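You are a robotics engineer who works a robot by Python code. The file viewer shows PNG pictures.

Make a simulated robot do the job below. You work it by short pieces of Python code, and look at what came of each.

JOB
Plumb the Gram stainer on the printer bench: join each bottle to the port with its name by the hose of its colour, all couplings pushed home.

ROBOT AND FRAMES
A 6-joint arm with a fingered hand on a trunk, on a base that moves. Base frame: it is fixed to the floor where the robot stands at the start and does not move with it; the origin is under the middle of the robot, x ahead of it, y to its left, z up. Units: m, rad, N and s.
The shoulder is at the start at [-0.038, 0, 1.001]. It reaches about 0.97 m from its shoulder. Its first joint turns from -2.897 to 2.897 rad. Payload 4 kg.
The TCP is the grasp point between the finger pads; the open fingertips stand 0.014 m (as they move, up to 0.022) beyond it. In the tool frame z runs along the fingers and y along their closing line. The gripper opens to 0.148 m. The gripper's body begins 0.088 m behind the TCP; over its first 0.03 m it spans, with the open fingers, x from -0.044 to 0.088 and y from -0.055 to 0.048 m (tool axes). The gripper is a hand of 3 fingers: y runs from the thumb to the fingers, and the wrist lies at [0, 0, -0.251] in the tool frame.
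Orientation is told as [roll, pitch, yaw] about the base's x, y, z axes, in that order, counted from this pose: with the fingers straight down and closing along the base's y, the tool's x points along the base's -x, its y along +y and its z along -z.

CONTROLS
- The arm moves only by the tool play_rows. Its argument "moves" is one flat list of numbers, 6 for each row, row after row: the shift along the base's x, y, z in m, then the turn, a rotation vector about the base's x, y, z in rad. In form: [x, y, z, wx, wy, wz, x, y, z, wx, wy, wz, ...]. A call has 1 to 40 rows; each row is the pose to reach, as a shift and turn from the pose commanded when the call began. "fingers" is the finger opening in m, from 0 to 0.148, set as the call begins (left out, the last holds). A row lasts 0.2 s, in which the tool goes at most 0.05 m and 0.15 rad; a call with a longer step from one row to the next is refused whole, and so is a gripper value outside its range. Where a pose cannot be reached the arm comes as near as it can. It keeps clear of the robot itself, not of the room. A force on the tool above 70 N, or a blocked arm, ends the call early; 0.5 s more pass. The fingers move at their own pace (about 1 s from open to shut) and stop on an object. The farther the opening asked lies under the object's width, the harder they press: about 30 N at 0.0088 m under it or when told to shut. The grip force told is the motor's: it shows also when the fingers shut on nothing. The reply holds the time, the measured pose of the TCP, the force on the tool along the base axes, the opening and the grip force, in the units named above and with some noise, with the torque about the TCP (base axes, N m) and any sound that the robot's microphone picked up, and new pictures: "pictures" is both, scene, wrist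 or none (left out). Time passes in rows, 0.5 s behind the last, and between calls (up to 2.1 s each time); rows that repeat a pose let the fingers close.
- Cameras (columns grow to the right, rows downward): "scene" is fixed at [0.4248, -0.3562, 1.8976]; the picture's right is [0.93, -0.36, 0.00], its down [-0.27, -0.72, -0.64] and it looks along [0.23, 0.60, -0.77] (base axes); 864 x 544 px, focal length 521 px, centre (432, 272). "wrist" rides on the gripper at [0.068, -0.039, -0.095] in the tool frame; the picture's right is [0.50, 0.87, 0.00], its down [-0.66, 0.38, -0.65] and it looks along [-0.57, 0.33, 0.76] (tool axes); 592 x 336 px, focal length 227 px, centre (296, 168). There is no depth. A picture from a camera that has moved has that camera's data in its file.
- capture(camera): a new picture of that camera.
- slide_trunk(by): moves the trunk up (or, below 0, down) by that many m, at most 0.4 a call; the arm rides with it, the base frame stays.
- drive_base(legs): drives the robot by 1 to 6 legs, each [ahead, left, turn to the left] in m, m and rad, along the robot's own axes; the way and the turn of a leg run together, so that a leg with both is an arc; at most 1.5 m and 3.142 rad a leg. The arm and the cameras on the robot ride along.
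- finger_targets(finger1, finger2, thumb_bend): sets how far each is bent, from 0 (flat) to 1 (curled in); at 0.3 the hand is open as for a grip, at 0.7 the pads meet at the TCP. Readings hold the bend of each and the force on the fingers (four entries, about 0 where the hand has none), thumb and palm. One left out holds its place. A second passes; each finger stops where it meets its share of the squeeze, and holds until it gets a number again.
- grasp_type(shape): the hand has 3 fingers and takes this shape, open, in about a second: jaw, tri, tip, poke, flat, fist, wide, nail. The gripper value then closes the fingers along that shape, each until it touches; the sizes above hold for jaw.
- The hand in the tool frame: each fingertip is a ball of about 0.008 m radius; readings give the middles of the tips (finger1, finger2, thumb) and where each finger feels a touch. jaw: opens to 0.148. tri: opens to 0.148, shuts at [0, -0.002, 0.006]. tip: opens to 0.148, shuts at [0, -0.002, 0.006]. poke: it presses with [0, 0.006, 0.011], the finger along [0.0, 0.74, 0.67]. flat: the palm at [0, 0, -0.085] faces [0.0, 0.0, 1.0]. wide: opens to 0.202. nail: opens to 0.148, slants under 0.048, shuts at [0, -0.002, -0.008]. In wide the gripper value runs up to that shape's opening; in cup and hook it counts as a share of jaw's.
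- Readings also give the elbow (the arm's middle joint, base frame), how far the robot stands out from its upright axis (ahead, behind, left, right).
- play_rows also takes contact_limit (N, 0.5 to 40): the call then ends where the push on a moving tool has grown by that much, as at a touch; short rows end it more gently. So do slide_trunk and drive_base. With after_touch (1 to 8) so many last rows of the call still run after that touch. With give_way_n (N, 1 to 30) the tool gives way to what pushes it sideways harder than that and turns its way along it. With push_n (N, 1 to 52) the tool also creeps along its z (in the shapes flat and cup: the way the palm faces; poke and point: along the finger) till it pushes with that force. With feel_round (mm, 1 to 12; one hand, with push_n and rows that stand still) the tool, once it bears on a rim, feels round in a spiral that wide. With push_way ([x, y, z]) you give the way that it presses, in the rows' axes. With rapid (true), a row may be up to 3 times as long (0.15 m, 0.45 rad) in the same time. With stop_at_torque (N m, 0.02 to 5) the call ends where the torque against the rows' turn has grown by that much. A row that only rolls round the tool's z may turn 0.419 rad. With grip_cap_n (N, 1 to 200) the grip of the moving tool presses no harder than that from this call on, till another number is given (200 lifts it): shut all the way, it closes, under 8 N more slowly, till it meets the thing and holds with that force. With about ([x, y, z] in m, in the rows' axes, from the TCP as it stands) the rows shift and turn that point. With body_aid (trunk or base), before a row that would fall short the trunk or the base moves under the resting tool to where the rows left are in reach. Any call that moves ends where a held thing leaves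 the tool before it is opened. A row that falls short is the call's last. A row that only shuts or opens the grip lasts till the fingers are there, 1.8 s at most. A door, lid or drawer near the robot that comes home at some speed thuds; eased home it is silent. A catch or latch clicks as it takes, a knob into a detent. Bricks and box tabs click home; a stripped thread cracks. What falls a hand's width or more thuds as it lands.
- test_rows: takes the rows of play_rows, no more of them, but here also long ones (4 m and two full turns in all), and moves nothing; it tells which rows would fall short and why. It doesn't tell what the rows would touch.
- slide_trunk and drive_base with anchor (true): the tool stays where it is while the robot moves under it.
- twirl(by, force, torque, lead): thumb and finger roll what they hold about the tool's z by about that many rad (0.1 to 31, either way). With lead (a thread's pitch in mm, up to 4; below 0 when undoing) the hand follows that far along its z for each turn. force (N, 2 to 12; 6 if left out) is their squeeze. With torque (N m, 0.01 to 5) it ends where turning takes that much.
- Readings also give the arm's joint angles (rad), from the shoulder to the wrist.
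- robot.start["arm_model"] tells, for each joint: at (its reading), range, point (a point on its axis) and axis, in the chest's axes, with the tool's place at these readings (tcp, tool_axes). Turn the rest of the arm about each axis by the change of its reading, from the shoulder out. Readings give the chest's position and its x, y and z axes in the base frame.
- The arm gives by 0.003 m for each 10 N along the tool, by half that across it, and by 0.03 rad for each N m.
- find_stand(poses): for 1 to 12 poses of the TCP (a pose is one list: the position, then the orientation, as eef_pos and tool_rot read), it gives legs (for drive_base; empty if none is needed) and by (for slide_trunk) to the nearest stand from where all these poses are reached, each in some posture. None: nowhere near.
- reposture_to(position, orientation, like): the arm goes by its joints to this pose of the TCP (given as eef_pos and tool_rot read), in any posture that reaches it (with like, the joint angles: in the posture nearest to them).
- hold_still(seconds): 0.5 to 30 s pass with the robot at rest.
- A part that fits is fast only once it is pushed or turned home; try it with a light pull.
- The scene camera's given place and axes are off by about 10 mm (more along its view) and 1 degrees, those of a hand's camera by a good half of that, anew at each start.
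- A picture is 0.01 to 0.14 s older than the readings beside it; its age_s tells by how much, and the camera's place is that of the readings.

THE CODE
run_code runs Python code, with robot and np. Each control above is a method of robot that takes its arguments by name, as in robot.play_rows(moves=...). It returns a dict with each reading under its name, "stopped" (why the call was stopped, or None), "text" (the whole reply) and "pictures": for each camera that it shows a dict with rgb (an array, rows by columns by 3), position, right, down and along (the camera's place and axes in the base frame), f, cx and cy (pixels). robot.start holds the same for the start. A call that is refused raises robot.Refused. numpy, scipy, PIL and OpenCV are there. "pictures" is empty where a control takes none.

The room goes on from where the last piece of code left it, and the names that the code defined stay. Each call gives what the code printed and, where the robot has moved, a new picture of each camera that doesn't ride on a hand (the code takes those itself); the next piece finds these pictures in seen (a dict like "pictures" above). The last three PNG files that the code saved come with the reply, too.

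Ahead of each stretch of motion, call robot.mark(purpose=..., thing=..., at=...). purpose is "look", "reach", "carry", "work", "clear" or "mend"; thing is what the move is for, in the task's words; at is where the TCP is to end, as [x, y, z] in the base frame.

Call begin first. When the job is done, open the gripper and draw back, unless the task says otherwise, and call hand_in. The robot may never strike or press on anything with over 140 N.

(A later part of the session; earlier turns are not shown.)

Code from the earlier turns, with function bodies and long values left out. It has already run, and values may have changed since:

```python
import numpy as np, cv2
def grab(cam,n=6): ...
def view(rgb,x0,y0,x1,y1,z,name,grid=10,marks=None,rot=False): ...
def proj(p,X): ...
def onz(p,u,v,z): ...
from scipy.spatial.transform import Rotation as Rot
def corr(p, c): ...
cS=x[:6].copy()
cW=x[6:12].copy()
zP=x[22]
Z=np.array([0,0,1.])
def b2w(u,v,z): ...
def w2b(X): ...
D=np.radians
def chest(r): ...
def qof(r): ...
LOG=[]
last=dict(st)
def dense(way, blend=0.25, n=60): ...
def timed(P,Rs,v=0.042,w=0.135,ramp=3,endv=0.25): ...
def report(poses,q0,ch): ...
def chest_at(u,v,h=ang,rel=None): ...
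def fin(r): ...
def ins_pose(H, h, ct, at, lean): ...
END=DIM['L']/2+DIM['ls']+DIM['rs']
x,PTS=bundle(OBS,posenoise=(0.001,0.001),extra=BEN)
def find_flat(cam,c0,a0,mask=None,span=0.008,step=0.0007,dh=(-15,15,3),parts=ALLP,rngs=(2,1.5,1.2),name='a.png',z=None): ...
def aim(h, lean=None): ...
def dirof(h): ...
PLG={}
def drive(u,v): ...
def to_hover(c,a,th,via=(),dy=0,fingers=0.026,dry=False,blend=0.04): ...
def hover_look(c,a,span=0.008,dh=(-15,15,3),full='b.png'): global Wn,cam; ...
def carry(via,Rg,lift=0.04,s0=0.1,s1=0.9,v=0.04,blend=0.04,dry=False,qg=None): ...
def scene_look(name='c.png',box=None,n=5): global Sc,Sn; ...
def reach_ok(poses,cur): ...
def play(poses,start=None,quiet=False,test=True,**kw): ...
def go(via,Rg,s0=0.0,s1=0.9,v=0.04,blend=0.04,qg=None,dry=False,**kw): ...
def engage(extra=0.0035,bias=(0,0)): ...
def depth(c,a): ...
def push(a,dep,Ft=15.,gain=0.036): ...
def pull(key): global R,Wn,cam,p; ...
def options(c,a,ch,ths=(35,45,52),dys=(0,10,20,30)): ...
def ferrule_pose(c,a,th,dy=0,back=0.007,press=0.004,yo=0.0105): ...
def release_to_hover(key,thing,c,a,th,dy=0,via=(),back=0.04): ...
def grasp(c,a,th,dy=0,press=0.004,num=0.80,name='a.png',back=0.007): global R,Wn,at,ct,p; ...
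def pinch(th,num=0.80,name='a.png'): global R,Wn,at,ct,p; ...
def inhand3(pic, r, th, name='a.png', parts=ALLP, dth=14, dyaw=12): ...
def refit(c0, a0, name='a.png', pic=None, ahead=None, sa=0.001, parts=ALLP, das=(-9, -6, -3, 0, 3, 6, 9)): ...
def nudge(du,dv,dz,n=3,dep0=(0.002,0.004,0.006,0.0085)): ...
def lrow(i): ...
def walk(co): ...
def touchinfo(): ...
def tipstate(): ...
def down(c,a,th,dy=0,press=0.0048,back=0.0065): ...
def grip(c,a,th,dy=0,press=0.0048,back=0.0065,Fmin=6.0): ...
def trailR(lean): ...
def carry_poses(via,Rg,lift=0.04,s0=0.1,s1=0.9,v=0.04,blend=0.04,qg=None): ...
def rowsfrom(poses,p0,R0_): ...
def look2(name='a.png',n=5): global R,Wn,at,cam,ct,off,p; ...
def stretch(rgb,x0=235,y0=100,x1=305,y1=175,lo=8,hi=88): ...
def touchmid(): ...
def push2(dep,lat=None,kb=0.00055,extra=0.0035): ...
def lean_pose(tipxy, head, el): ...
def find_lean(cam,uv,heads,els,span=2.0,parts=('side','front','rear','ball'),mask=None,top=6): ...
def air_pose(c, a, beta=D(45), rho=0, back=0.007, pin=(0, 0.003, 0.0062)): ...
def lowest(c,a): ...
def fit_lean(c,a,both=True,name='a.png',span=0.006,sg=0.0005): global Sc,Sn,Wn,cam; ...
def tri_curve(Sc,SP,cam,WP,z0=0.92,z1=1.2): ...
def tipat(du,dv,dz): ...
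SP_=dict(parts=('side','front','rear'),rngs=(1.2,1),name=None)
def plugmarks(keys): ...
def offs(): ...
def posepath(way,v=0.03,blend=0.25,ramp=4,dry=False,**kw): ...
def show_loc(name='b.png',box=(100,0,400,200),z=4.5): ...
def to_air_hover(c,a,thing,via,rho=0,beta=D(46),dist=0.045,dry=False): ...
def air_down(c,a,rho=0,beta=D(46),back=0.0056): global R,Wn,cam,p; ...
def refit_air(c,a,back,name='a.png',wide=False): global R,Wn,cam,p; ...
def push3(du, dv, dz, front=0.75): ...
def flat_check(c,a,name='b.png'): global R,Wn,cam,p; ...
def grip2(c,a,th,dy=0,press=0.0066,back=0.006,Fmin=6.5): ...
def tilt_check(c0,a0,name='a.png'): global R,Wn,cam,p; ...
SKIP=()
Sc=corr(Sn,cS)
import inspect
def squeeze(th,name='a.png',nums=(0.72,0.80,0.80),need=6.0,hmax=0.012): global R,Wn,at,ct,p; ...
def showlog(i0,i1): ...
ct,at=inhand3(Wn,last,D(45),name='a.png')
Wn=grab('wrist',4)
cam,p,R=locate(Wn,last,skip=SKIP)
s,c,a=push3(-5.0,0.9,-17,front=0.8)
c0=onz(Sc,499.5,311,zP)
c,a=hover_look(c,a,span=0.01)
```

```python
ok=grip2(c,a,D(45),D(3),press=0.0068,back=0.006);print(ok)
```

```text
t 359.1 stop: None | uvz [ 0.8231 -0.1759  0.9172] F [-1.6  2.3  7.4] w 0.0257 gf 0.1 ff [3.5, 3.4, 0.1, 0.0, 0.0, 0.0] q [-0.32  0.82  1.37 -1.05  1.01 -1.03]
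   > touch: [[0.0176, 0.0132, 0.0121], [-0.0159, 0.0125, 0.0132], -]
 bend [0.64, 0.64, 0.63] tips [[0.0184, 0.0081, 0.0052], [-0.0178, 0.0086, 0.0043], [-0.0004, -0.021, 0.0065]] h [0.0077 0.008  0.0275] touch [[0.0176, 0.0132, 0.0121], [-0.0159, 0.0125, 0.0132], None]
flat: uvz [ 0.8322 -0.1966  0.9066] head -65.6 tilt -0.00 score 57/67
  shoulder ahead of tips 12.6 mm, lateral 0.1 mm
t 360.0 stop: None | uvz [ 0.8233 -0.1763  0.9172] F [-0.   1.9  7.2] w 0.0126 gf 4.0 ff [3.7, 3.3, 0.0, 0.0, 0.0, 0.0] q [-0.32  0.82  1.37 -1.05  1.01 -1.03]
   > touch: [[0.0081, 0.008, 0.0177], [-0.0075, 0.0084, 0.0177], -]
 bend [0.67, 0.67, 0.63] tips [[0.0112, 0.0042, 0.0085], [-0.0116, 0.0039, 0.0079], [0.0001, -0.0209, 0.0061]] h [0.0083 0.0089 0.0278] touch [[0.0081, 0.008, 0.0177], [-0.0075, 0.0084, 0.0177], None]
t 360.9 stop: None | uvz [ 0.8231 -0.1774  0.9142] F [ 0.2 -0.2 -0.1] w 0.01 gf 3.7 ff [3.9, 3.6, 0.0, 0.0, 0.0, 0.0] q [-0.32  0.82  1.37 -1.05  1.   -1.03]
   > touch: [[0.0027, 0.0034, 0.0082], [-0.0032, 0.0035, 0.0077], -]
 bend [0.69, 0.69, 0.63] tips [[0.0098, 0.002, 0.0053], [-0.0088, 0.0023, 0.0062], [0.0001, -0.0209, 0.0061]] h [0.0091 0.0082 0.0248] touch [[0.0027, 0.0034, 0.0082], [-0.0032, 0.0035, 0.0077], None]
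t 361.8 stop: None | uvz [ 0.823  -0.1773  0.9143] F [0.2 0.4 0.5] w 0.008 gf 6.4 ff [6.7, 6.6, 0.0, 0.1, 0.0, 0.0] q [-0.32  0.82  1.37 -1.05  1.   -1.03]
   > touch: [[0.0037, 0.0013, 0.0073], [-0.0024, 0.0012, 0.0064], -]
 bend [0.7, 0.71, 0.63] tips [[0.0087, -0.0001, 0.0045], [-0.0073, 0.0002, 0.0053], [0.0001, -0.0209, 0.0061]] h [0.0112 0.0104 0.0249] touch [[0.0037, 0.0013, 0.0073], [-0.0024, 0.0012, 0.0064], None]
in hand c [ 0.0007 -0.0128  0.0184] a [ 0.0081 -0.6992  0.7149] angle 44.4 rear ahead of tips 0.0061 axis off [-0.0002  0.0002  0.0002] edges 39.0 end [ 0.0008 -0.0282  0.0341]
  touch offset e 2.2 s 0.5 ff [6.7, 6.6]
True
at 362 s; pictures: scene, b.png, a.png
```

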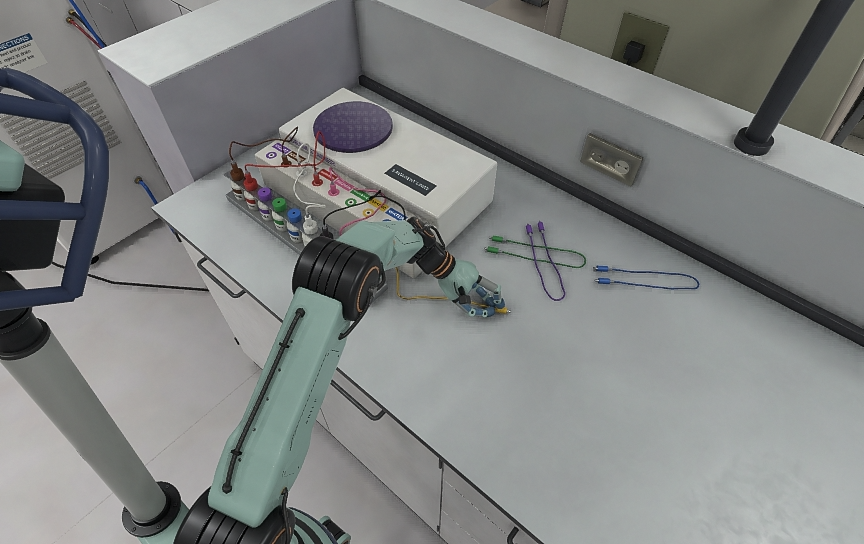

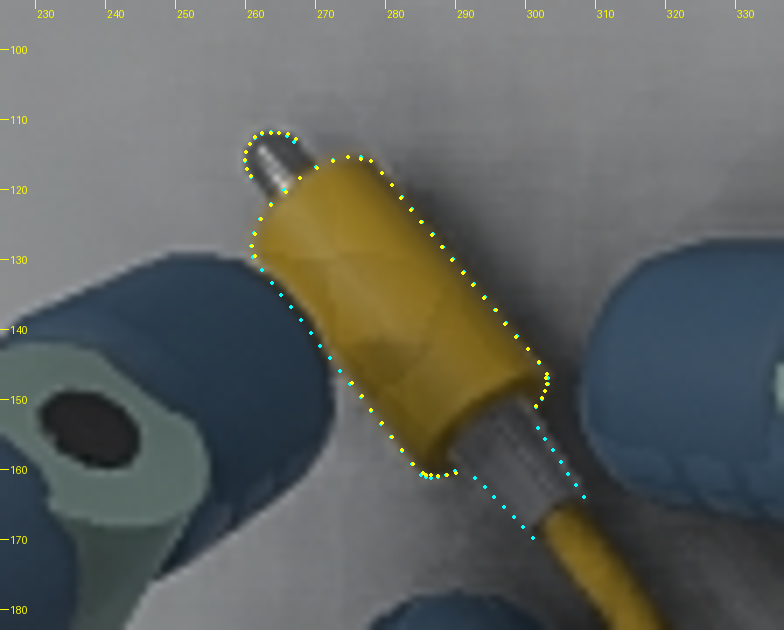

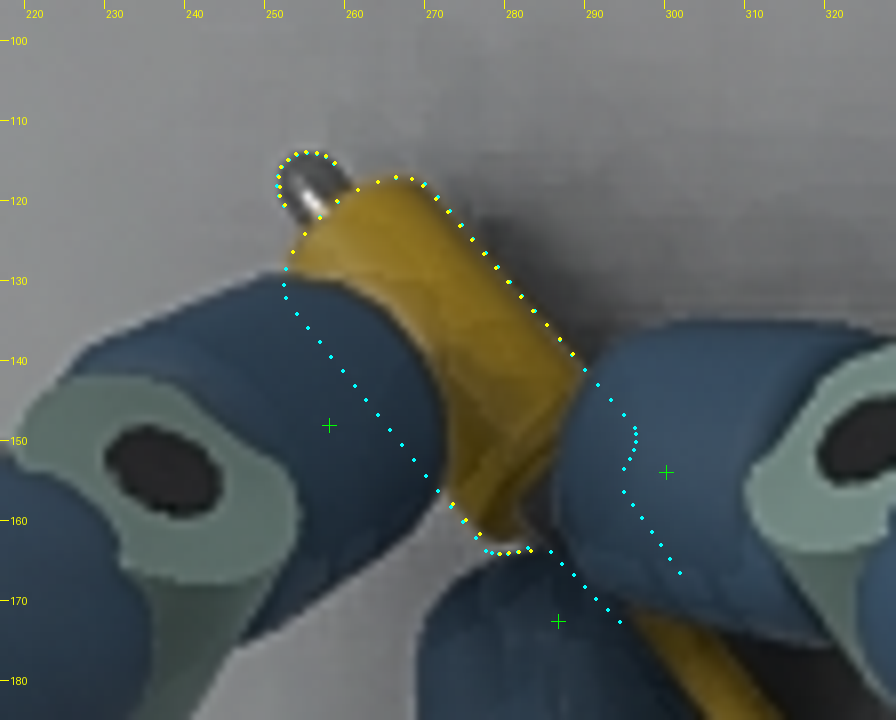

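```python
i_=[i for i,(r_,w_) in enumerate(LOG) if abs(r_['clock']-347.3)<0.05][0];camY=corr(LOG[i_][1],cW)
def tv2px(pts,u1=1.0,v1=0.68,res=0.0006): return np.array([proj(Sc,b2w(u1-y*res,v1-x*res,zP)) for x,y in pts])
pinkS=tv2px([(748,417),(712,385),(708,340),(735,280),(748,220),(742,150),(720,110),(670,103),(620,130),(575,160),(480,160)])
pinkW=np.array([(525,68),(560,95),(590,130),(607,158),(605,125),(625,95),(670,75),(700,50),(720,15),(728,0)])/1.6
blkS=tv2px([(640,415),(608,385),(604,330),(630,275),(665,215),(672,150),(668,95),(676,135),(705,115),(780,105),(840,120),(880,160)])
blkW=np.array([(733,0),(710,45),(688,85),(695,90),(690,50),(680,28),(688,60),(690,100),(688,150),(660,195),(610,260)])/1.6
for nm,S_,W_ in (('pink',pinkS,pinkW),('black',blkS,blkW)):
    print(nm)
    for X_,d_ in tri_curve(Sc,S_,camY,W_,z0=1.0,z1=1.2): print('  ',w2b(X_).round(3),round(d_,1))
print({k:w2b(v).round(3) for k,v in PTS.items()})
```

```text
pink
   [0.682 0.136 1.033] 13.4
   [0.687 0.138 1.054] 0.4
   [0.704 0.133 1.064] 0.2
   [0.742 0.128 1.052] 0.3
   [0.786 0.137 1.031] 0.2
   [0.834 0.153 1.015] 0.6
   [0.855 0.164 1.016] 0.3
   [0.852 0.184 1.024] 0.5
   [0.838 0.21  1.025] 0.3
   [0.803 0.21  1.052] 31.8
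   [0.779 0.226 1.087] 128.5
black
   [0.649 0.141 1.096] 0.6
   [0.673 0.17  1.079] 6.4
   [0.705 0.18  1.071] 10.6
   [0.739 0.175 1.06 ] 0.5
   [0.789 0.182 1.03 ] 0.5
   [0.829 0.184 1.022] 0.1
   [0.85  0.178 1.033] 0.2
   [0.843 0.189 1.014] 0.1
   [0.812 0.128 1.072] 0.5
   [0.813 0.086 1.078] 0.2
   [0.812 0.063 1.069] 14.7
   [0.801 0.052 1.055] 34.8
{'Cblack': array([0.682, 0.194, 1.001]), 'Cblue': array([0.683, 0.308, 1.001]), 'Cbrown': array([0.686, 0.534, 1.001]), 'Cgreen': array([0.684, 0.364, 1.001]), 'Cpink': array([0.682, 0.138, 1.001]), 'Cred': array([0.685, 0.478, 1.001]), 'Cviolet': array([0.684, 0.421, 1.001]), 'Cwhite': array([0.683, 0.251, 1.001]), 'Cyellow': array([0.681, 0.081, 1.001]), 'Lb1': array([ 1.06 , -0.342,  0.907]), 'Lb2': array([ 1.091, -0.32 ,  0.907]), 'Lbr1': array([ 0.789, -0.348,  0.907]), 'Lbr2': array([ 0.825, -0.339,  0.907]), 'Lg1': array([ 0.968, -0.082,  0.907]), 'Lg2': array([ 1.006, -0.069,  0.907]), 'Lk1': array([ 0.653, -0.28 ,  0.907]), 'Lk2': array([ 0.692, -0.266,  0.907]), 'Lp1': array([ 0.554, -0.382,  0.907]), 'Lp1t': array([ 0.549, -0.363,  0.907]), 'Lp2': array([ 0.591, -0.372,  0.907]), 'Lp2t': array([ 0.586, -0.354,  0.907]), 'Lr1': array([ 0.783, -0.093,  0.907]), 'Lr2': array([ 0.808, -0.097,  0.907]), 'Lv1': array([ 1.085, -0.113,  0.907]), 'Lv2': array([ 1.114, -0.13 ,  0.907]), 'Lw1': array([ 0.857, -0.238,  0.907]), 'Lw2': array([ 0.878, -0.273,  0.907]), 'Ly1': array([ 0.909, -0.359,  0.907]), 'Ly2': array([ 0.938, -0.383,  0.907]), 'Pblack': array([0.795, 0.05 , 1.014]), 'Pblue': array([0.793, 0.106, 1.014]), 'Pbrown': array([0.78 , 0.447, 1.014]), 'Pgreen': array([0.788, 0.22 , 1.014]), 'Ppink': array([0.786, 0.276, 1.014]), 'Pred': array([0.784, 0.333, 1.014]), 'Pviolet': array([0.778, 0.503, 1.014]),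 'Pwhite': array([0.782, 0.39 , 1.014]), 'Pyellow': array([0.791, 0.163, 1.014])}
at 362 s; pictures: none, as the robot has not moved
```

```python
ct,at=refit(ct+0.001*at,at,name=None)
H=PTS['Pyellow'];Xi,Ri=ins_pose(H,0.018,ct,at,D(184))
via=[b2w(0.79,-0.15,1.04),b2w(0.735,-0.04,1.17),b2w(0.745,0.10,1.20),Xi+0.075*Z+b2w(-0.004,-0.004,0),Xi+0.03*Z,Xi]
poses,cur=carry_poses(via,Ri,lift=0.04,s0=0.03,s1=0.82,v=0.036,blend=0.04);ok,Q=report(poses[1:],qof(last),chest(last));print(ok,reach_ok(poses,cur))
if ok:
    robot.mark(purpose='carry',thing='free yellow coupling to the FIXATIVE port',at=Xi.tolist())
    r=play(poses,start=cur);fin(r);offs()
    look2();view(Wn['rgb'],0,0,592,336,1.6,'b.png',grid=40)
```

```text
in hand c [-0.0003 -0.0128  0.0204] a [-0.0128 -0.6848  0.7286] angle 43.2 rear ahead of tips 0.0076 pivot moved [-0.5  0.4  1. ] score 30.4
rows 26 err 0.0000 margin [2.15 1.27 0.82 1.84 0.96 1.7 ] min|j6| 0.62 maxstep 0.13 clear 0.035 (part 7,row 0) qend [-0.7   0.54  1.43 -0.95  0.62  1.3 ]
True True
t 367.7 stop: None | uvz [0.7858 0.1604 1.0776] F [-0.  -0.2 -0.1] w 0.0079 gf 6.2 ff [6.6, 6.5, 0.0, 0.0, 0.0, 0.0] q [-0.7   0.53  1.44 -0.96  0.62  1.32]
   > touch: [[0.0033, 0.0014, 0.0059], [-0.0036, 0.0009, 0.0074], -]
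 bend [0.7, 0.71, 0.63] tips [[0.0087, -0.0001, 0.0045], [-0.0073, 0.0002, 0.0053], [0.0001, -0.0209, 0.0061]] h [0.1744 0.1738 0.1588] touch [[0.0033, 0.0014, 0.0059], [-0.0036, 0.0009, 0.0074], None]
  touch offset e 2.0 s 0.5 ff [6.6, 6.5]
locate: shift [-0.8  0.1 -0.4] rot [ 0.1 -0.1  0. ] edges 48 med err 0.06
in hand c [-0.0007 -0.0142  0.0187] a [-0.0062 -0.7874  0.6164] angle 51.9 rear ahead of tips 0.0072 pivot moved [-0.6  0.6  0.4] score 27.3
end-H [-6.3  -2.66 18.33] axis [-0.146  0.002 -0.989]
at 368 s; pictures: scene, a.png, b.png
```

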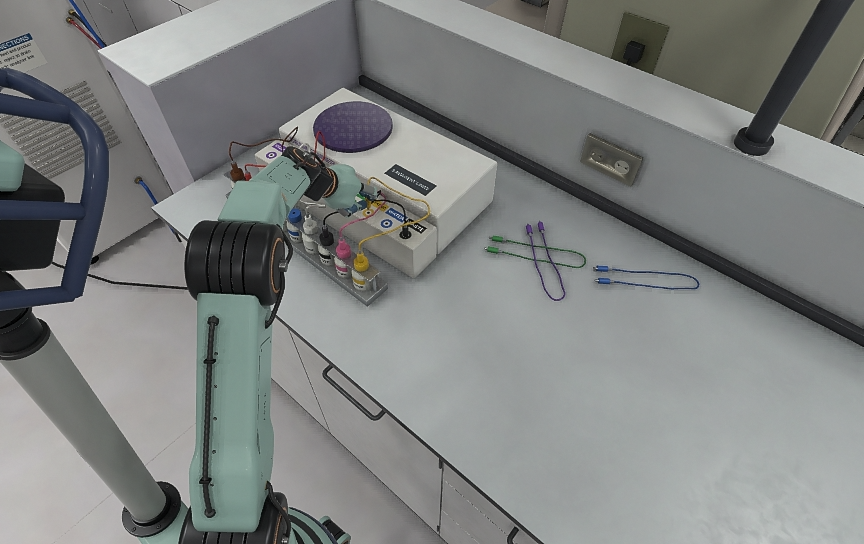

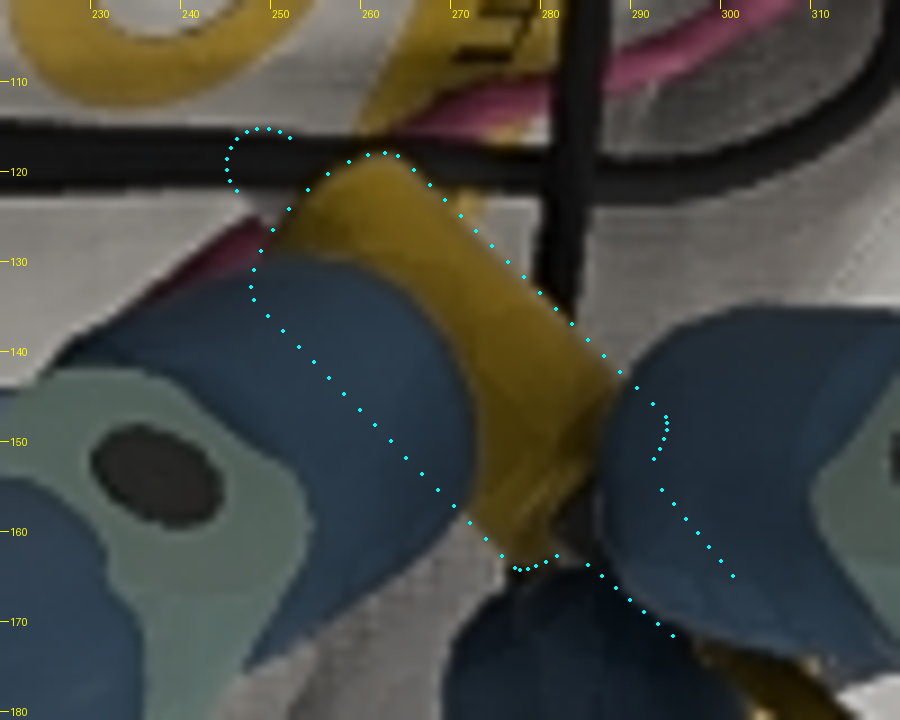

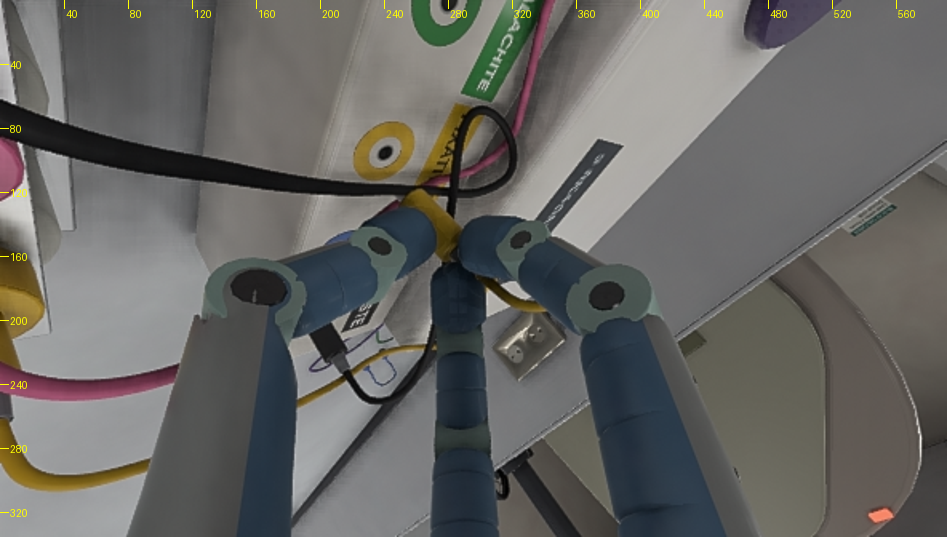

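```python
print(SKIP)
g=dict(cam);g['rgb']=(255*(Wn['rgb']/255.)**0.7).astype(np.uint8)
show_loc('b.png',box=(180,0,340,130),z=6.5);print(proj(cam,H))
```

```text
()
[240.8533  95.5846]
at 368 s; pictures: b.png
```

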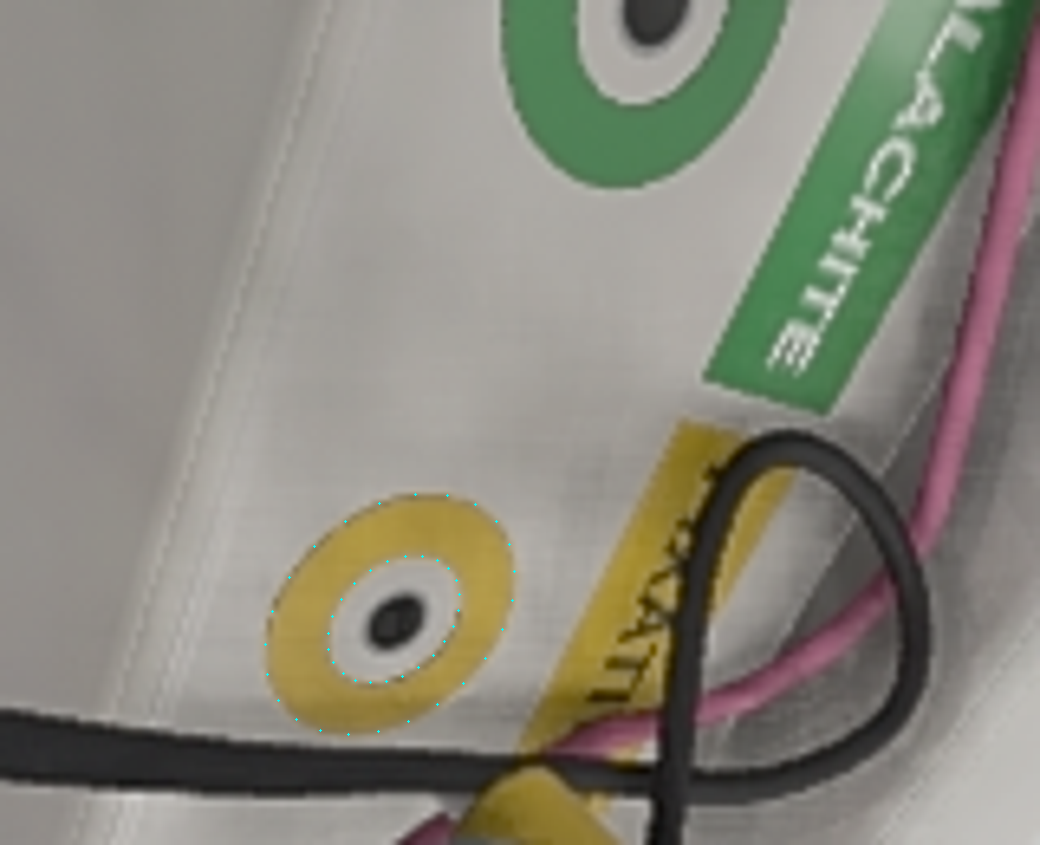

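```python
old=np.array([b2w(*x) for x in [(0.682,0.194,1.05),(0.705,0.18,1.071),(0.739,0.175,1.06),(0.789,0.182,1.03),(0.829,0.184,1.022),(0.85,0.178,1.033),(0.812,0.128,1.072)]])
print(proj(cam,old).round(1),w2b(cam['position']))
Wn=grab('wrist',10);g=(255*(Wn['rgb']/255.)**0.55).astype(np.uint8)
view(g,215,90,325,160,10,'a.png',grid=10)
Sn=grab('scene',10);Sc=corr(Sn,cS);view(Sn['rgb'],310,165,440,260,9,'b.png',grid=10,marks=[tuple(x) for x in proj(Sc,np.vstack([old,H,p+R@(ct+END*at)]))])
```

```text
[[-133.9   -5.1]
 [ 102.5  148.3]
 [ 208.   130.3]
 [ 266.2   84.5]
 [ 300.7   83.2]
 [ 321.1  101.9]
 [ 288.7  189.8]] [0.6907 0.2271 1.1186]
at 368 s; pictures: a.png, b.png
```

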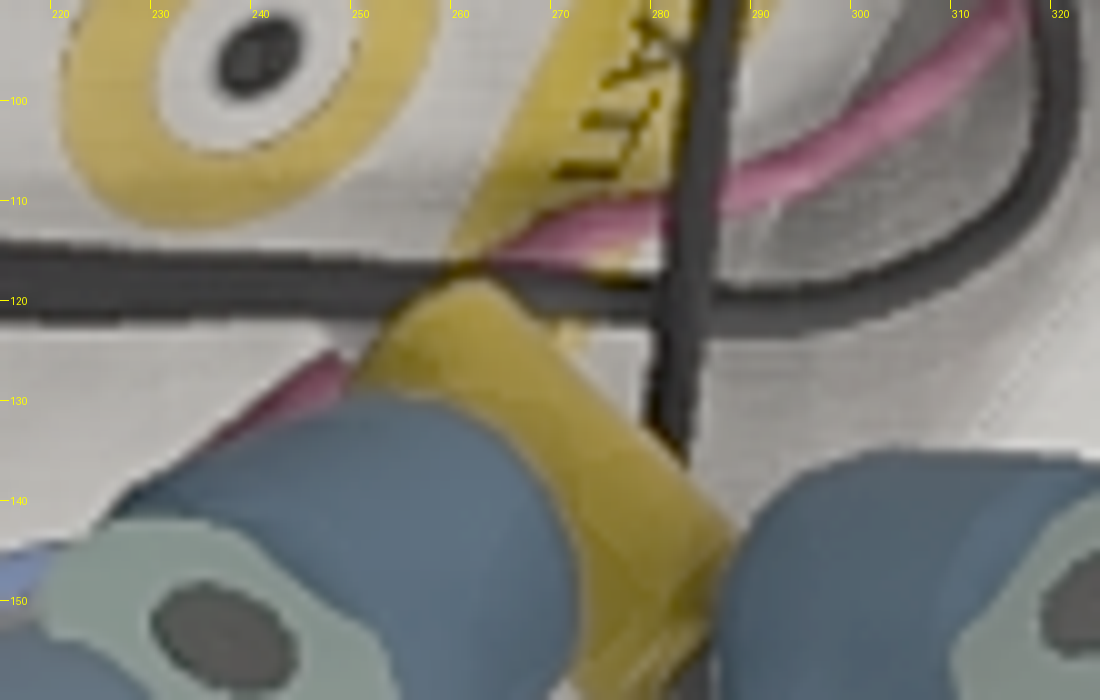

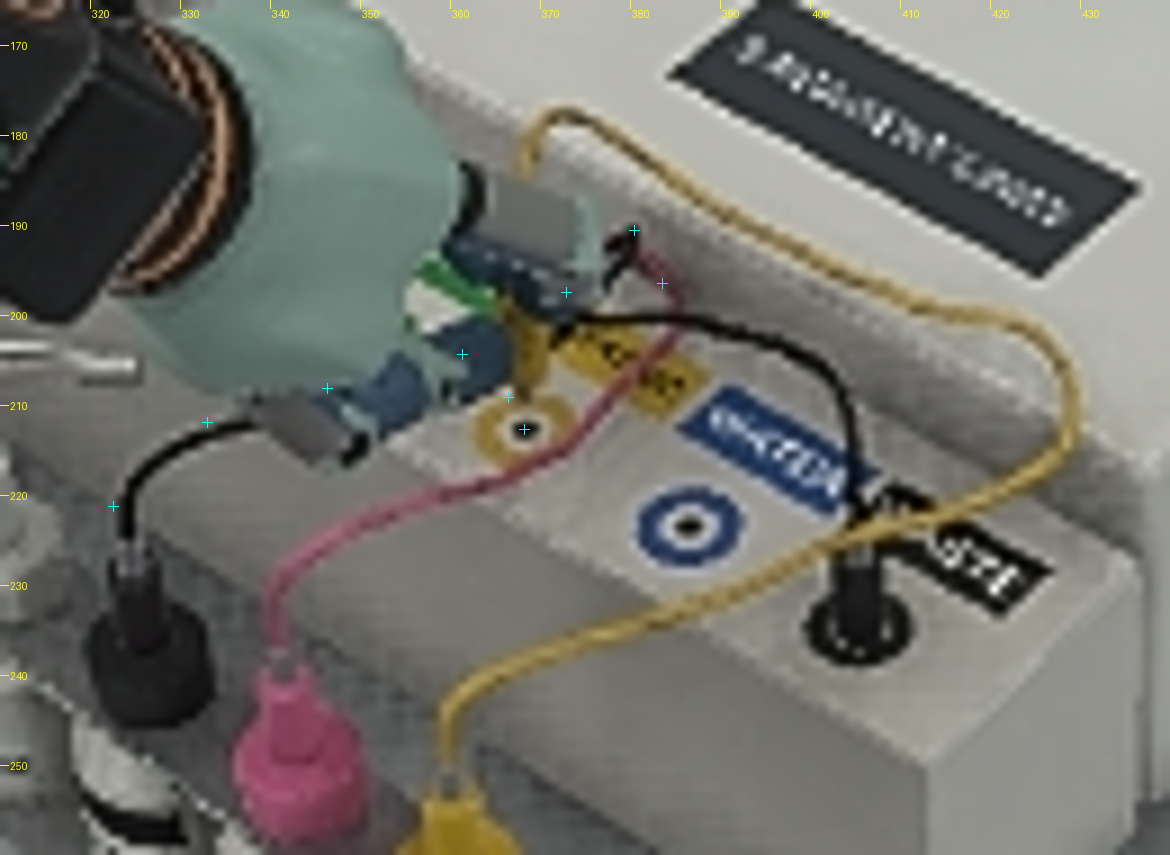

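```python
X2,R2=aim(0.009);X2=X2+b2w(0,-0.014,0)
Rm=Rot.from_rotvec(0.3*Rot.from_matrix(R2@R.T).as_rotvec()).as_matrix()@R
X1=(p+R@(ct+END*at))+b2w(0.002,-0.013,0.001)-Rm@(ct+END*at)
poses=timed(*dense([(p,R),(X1,Rm),(X2,R2)],blend=0.1),v=0.007,ramp=2);ok,Q=report(poses,qof(last),chest(last))
r=play(poses,start=(p,R),test=False);fin(r);offs()
look2();view(Wn['rgb'],0,0,592,336,1.6,'b.png',grid=40)
```

```text
rows 5 err 0.0000 margin [2.15 1.53 0.97 1.44 1.4  1.23] min|j6| 0.57 maxstep 0.18 clear 0.027 (part 10,row 4) qend [-0.71  0.51  1.59 -1.42  0.57  1.77]
t 369.0 stop: None | uvz [0.7848 0.1502 1.0678] F [0.  0.1 0.7] w 0.008 gf 6.1 ff [6.3, 6.3, 0.0, 0.1, 0.1, 0.1] q [-0.71  0.51  1.59 -1.4   0.57  1.75]
   > touch: [[0.0031, 0.001, 0.0067], [-0.0029, 0.0005, 0.0075], -]
 bend [0.7, 0.71, 0.63] tips [[0.0087, -0.0001, 0.0045], [-0.0073, 0.0002, 0.0053], [0.0001, -0.0209, 0.0061]] h [0.165  0.1646 0.1477] touch [[0.0031, 0.001, 0.0067], [-0.0029, 0.0005, 0.0075], None]
  touch offset e 2.1 s 1.1 ff [6.3, 6.3]
locate: shift [-0.4 -0.7 -1.1] rot [ 0.1 -0.2  0. ] edges 48 med err 0.07
in hand c [-0.0016 -0.0137  0.0206] a [-0.0361 -0.7369  0.6751] angle 47.5 rear ahead of tips 0.0083 pivot moved [-0.3 -0.4  0.8] score 28.5
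end-H [  3.03 -15.     7.52] axis [ 0.072 -0.026 -0.997]
at 369 s; pictures: scene, a.png, b.png
```

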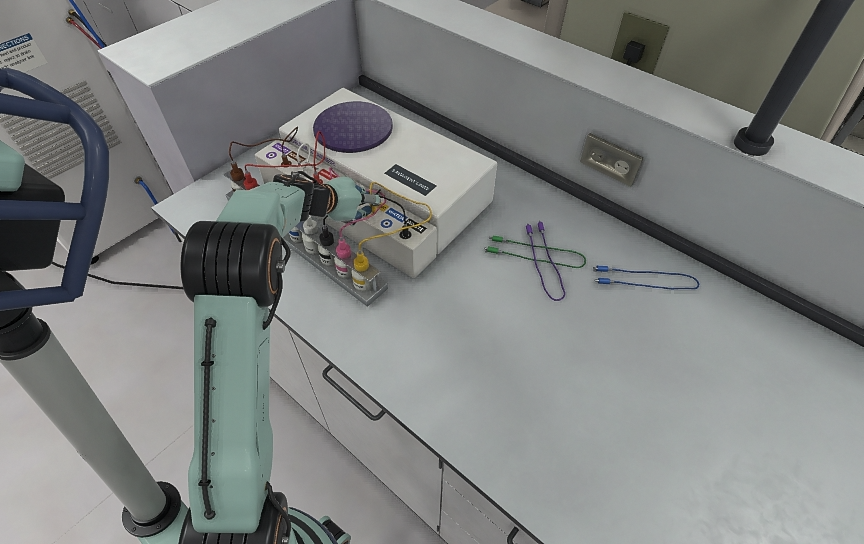

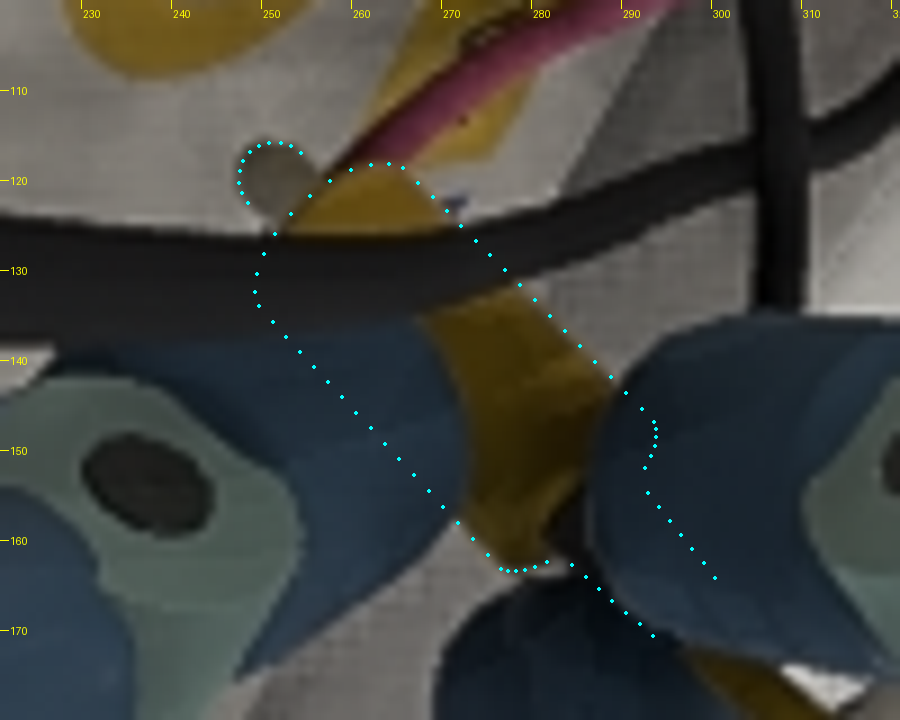

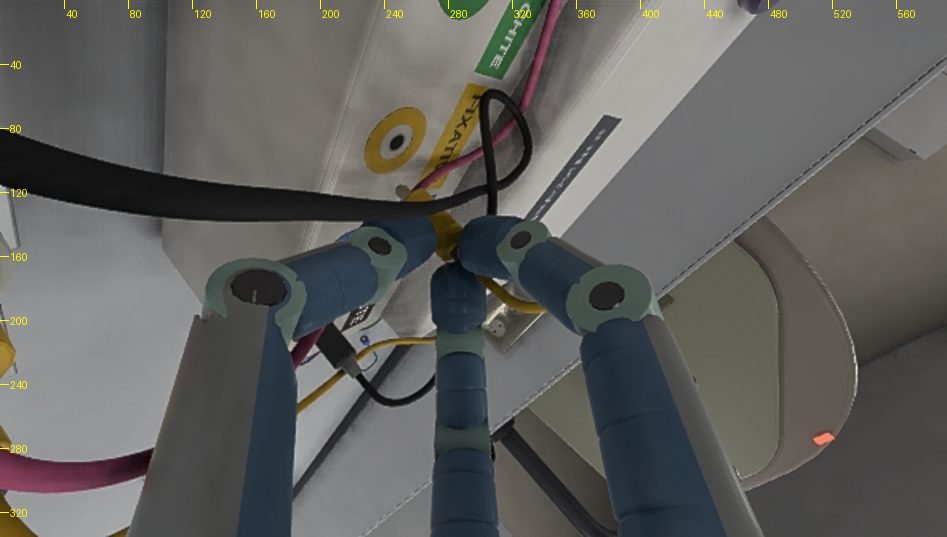

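```python
robot.mark(purpose='work',thing='push the yellow coupling home in the FIXATIVE port',at=(p+b2w(-0.003,0.015,-0.02)).tolist())
c,a=engage(); touchinfo(); offs();view(Wn['rgb'],0,0,592,336,1.6,'b.png',grid=40)
```

```text
t 370.6 stop: None | uvz [0.7857 0.1635 1.0577] F [ 0.4 -0.7  4.1] w 0.0096 gf 7.1 ff [7.4, 7.2, 0.1, 0.1, 0.1, 0.0] q [-0.71  0.55  1.53 -1.25  0.56  1.63]
   > touch: [[0.0021, 0.0015, 0.0064], [-0.0028, 0.0016, 0.0076], -]
 bend [0.7, 0.7, 0.63] tips [[0.0074, 0.0022, 0.0042], [-0.0081, 0.0008, 0.0057], [0.0001, -0.0209, 0.0061]] h [0.1568 0.1542 0.1381] touch [[0.0021, 0.0015, 0.0064], [-0.0028, 0.0016, 0.0076], None]
locate: shift [-1.5 -0.7 -1.7] rot [-0.5  0.9 -1.9] edges 90 med err 0.09
in socket: end-H [-0.19  0.03 -9.8 ] axis [-0.001 -0.    -1.   ] by tips [ 0.04   0.005 -0.999] tips height 0.0400 score 26.8
  tips [-1.7 -0.2 40. ] touch [-0.1 -0.1 38.7] F [ 0.4 -0.7  4.1] torque about hole [ 0.068  0.012 -0.006]
  touch offset e 1.5 s 1.4 ff [7.4, 7.2]
at 371 s; pictures: scene, a.png, b.png
```

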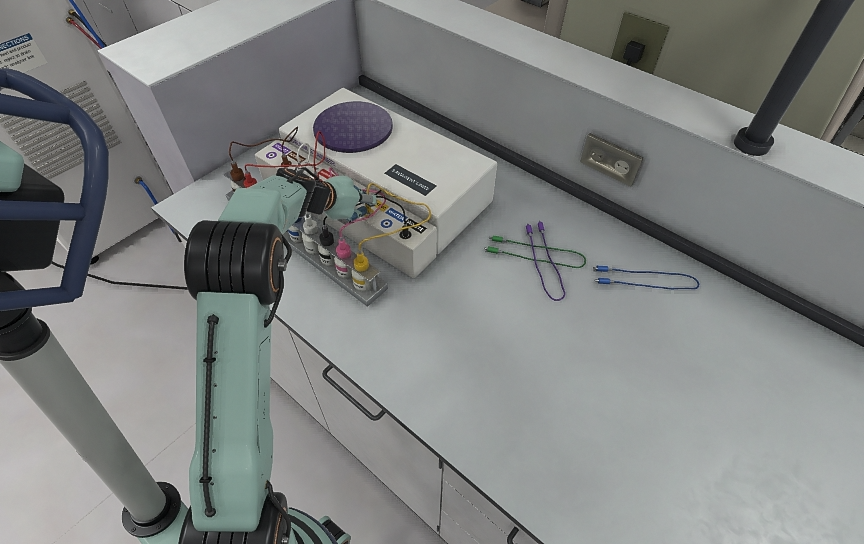

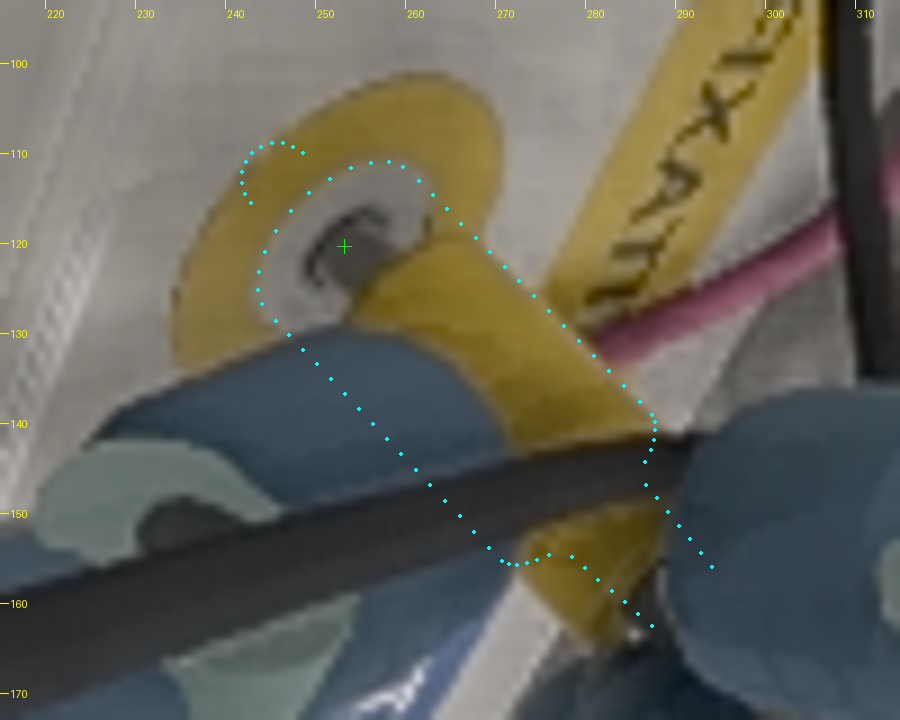

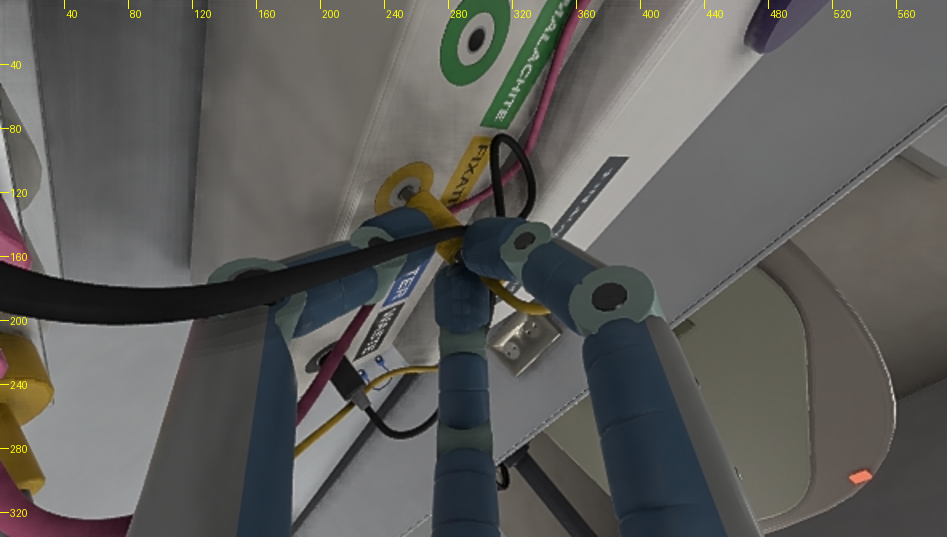

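```python
s,c,a=push3(-4.0,0.9,-16.5,front=0.8);offs();print(s)
```

```text
t 372.0 stop: None | uvz [0.7788 0.1637 1.0454] F [-0.6  0.2 13.6] w 0.0124 gf 9.5 ff [9.3, 9.4, 0.0, 0.1, 0.1, 0.1] q [-0.72  0.55  1.56 -1.31  0.55  1.71]
   > touch: [[0.0042, 0.0052, 0.0074], [-0.0033, 0.0048, 0.0075], -]
   > heard: snap
 bend [0.69, 0.7, 0.63] tips [[0.0095, 0.0046, 0.0056], [-0.0083, 0.005, 0.0052], [0.0001, -0.0209, 0.0061]] h [0.1456 0.1454 0.1257] touch [[0.0042, 0.0052, 0.0074], [-0.0033, 0.0048, 0.0075], None]
locate: shift [ 0.1 -0.2 -0.7] rot [ 0.2 -0.  -1.2] edges 107 med err 0.21
in socket: end-H [ 0.89 -1.42 -9.61] axis [ 0.089 -0.085 -0.992] by tips [ 0.137 -0.045 -0.99 ] tips height 0.0310 score 19.6
  tips [-4.6  1.5 31. ] touch [-2.9  1.5 29.8] F [-0.6  0.2 13.6] torque about hole [ 0.034 -0.011  0.018]
  touch offset e 1.6 s 1.3 ff [9.3, 9.4]
True
at 372 s; pictures: scene, a.png
```

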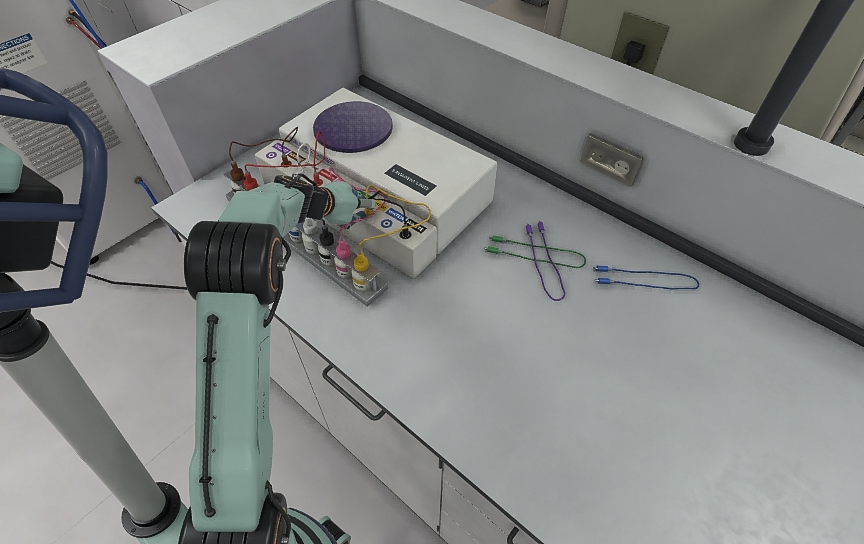

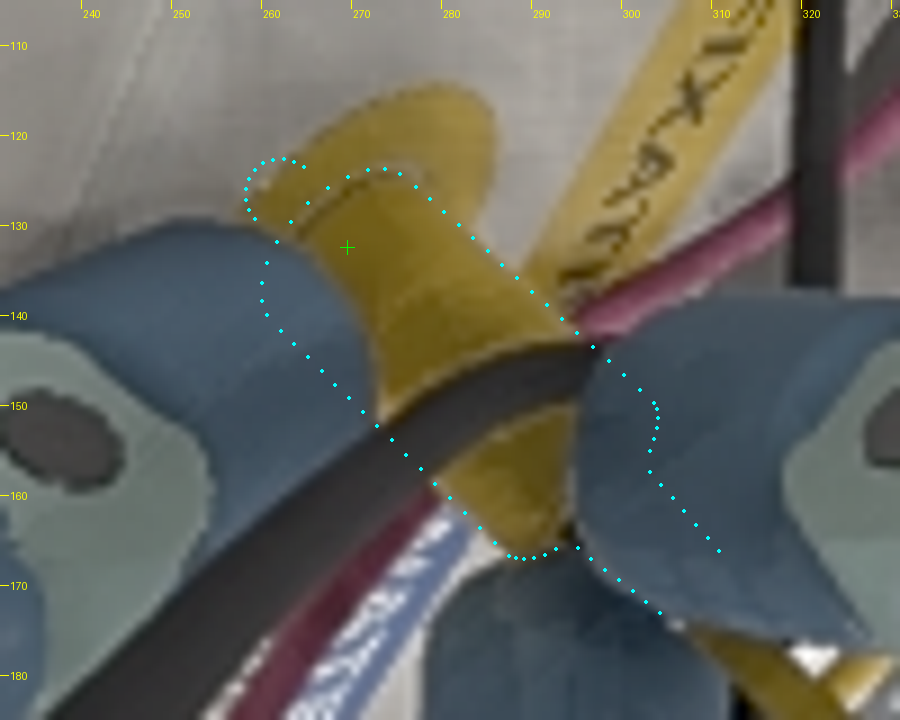

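```python
src=inspect.getsource(pull).replace('up=(F+3)','up=(F+4.5)');exec(src)
pull('Pyellow');offs()
scene_look('c.png',dict(u0=0.85,u1=1.25,v0=-0.58,v1=0.05,res=0.0005))
cv,av=find_flat(Sc,*PLG['v1'],span=0.006,dh=(-12,12,3),**SP_)
for (bu,bv) in [(0.192,-0.215),(0.21,-0.215),(0.22,-0.215),(0.23,-0.215)]:
    ch=chest_at(bu,bv);print('base',bu,bv);options(cv,av,ch,ths=(38,41,45),dys=(0,-10,-20))
```

```text
t 373.2 stop: None | uvz [0.782  0.1646 1.0517] F [ 0.1 -0.4 -4.4] w 0.0076 gf 5.6 ff [5.5, 5.7, 0.0, 0.0, 0.0, 0.1] q [-0.72  0.55  1.53 -1.25  0.56  1.64]
   > touch: [[0.0029, 0.0009, 0.0073], [-0.0029, 0.0012, 0.007], -]
 bend [0.71, 0.71, 0.63] tips [[0.0077, -0.0012, 0.0054], [-0.0084, 0.0004, 0.0046], [0.0001, -0.0209, 0.0061]] h [0.1474 0.1486 0.1321] touch [[0.0029, 0.0009, 0.0073], [-0.0029, 0.0012, 0.007], None]
locate: shift [ 1.1 -0.3 -1. ] rot [-0.1  0.2 -0.2] edges 94 med err 0.16
  touch offset e 2.5 s 0.5 ff [5.5, 5.7]
flat: uvz [ 1.083  -0.1149  0.9068] head 43.7 tilt 0.00 score 51/56
base 0.192 -0.215
38 0 None None
38 -10 None [0.04 9.  ]
38 -20 (array([-0.  ,  1.28,  0.44,  0.69,  0.51,  2.26]), array([0.01, 9.  ])) [0.04 9.  ]
41 0 None None
41 -10 None [0.044 9.   ]
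41 -20 None [0.044 9.   ]
45 0 None None
45 -10 None None
45 -20 None [0.049 9.   ]
base 0.21 -0.215
38 0 None [0.04 9.  ]
38 -10 (array([0.04, 1.27, 0.46, 0.87, 0.66, 1.98]), array([0.01, 9.  ])) [0.04 9.  ]
38 -20 (array([-0.  ,  1.15,  0.71,  0.89,  0.41,  2.03]), array([0.01, 9.  ])) [0.04 9.  ]
41 0 None None
41 -10 None [0.044 9.   ]
41 -20 (array([-0.01,  1.18,  0.62,  0.69,  0.48,  2.23]), array([0.012, 9.   ])) [0.044 9.   ]
45 0 None None
45 -10 None [0.049 9.   ]
45 -20 (array([-0.01,  1.25,  0.44,  0.48,  0.62,  2.45]), array([0.015, 9.   ])) [0.049 9.   ]
base 0.22 -0.215
38 0 None [0.04 9.  ]
38 -10 (array([0.04, 1.19, 0.63, 0.96, 0.6 , 1.86]), array([0.01, 9.  ])) [0.04 9.  ]
38 -20 (array([-0.  ,  1.11,  0.82,  1.  ,  0.38,  1.92]), array([0.01, 9.  ])) [0.04 9.  ]
41 0 None [0.044 9.   ]
41 -10 (array([0.04, 1.23, 0.53, 0.81, 0.66, 2.02]), array([0.012, 9.   ])) [0.044 9.   ]
41 -20 (array([-0.01,  1.12,  0.74,  0.78,  0.44,  2.14]), array([0.012, 9.   ])) [0.044 9.   ]
45 0 None None
45 -10 None [0.049 9.   ]
45 -20 (array([-0.01,  1.17,  0.61,  0.55,  0.54,  2.37]), array([0.015, 9.   ])) [0.049 9.   ]
base 0.23 -0.215
38 0 (array([0.08, 1.32, 0.37, 0.91, 0.85, 1.84]), array([0.01, 9.  ])) [0.04 9.  ]
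38 -10 (array([0.04, 1.14, 0.74, 1.04, 0.57, 1.76]), array([0.01, 9.  ])) [0.04 9.  ]
38 -20 (array([-0.  ,  1.06,  0.9 ,  1.1 ,  0.36,  1.81]), array([0.01, 9.  ])) [0.04 9.  ]
41 0 None [0.044 9.   ]
41 -10 (array([0.04, 1.16, 0.67, 0.88, 0.61, 1.92]), array([0.012, 9.   ])) [0.044 9.   ]
41 -20 (array([-0.01,  1.08,  0.84,  0.86,  0.4 ,  2.05]), array([0.012, 9.   ])) [0.044 9.   ]
45 0 None [0.049 9.   ]
45 -10 (array([0.03, 1.21, 0.53, 0.69, 0.7 , 2.12]), array([0.015, 9.   ])) [0.049 9.   ]
45 -20 (array([-0.01,  1.11,  0.73,  0.61,  0.49,  2.3 ]), array([0.015, 9.   ])) [0.049 9.   ]
at 373 s; pictures: scene, a.png, c.png
```

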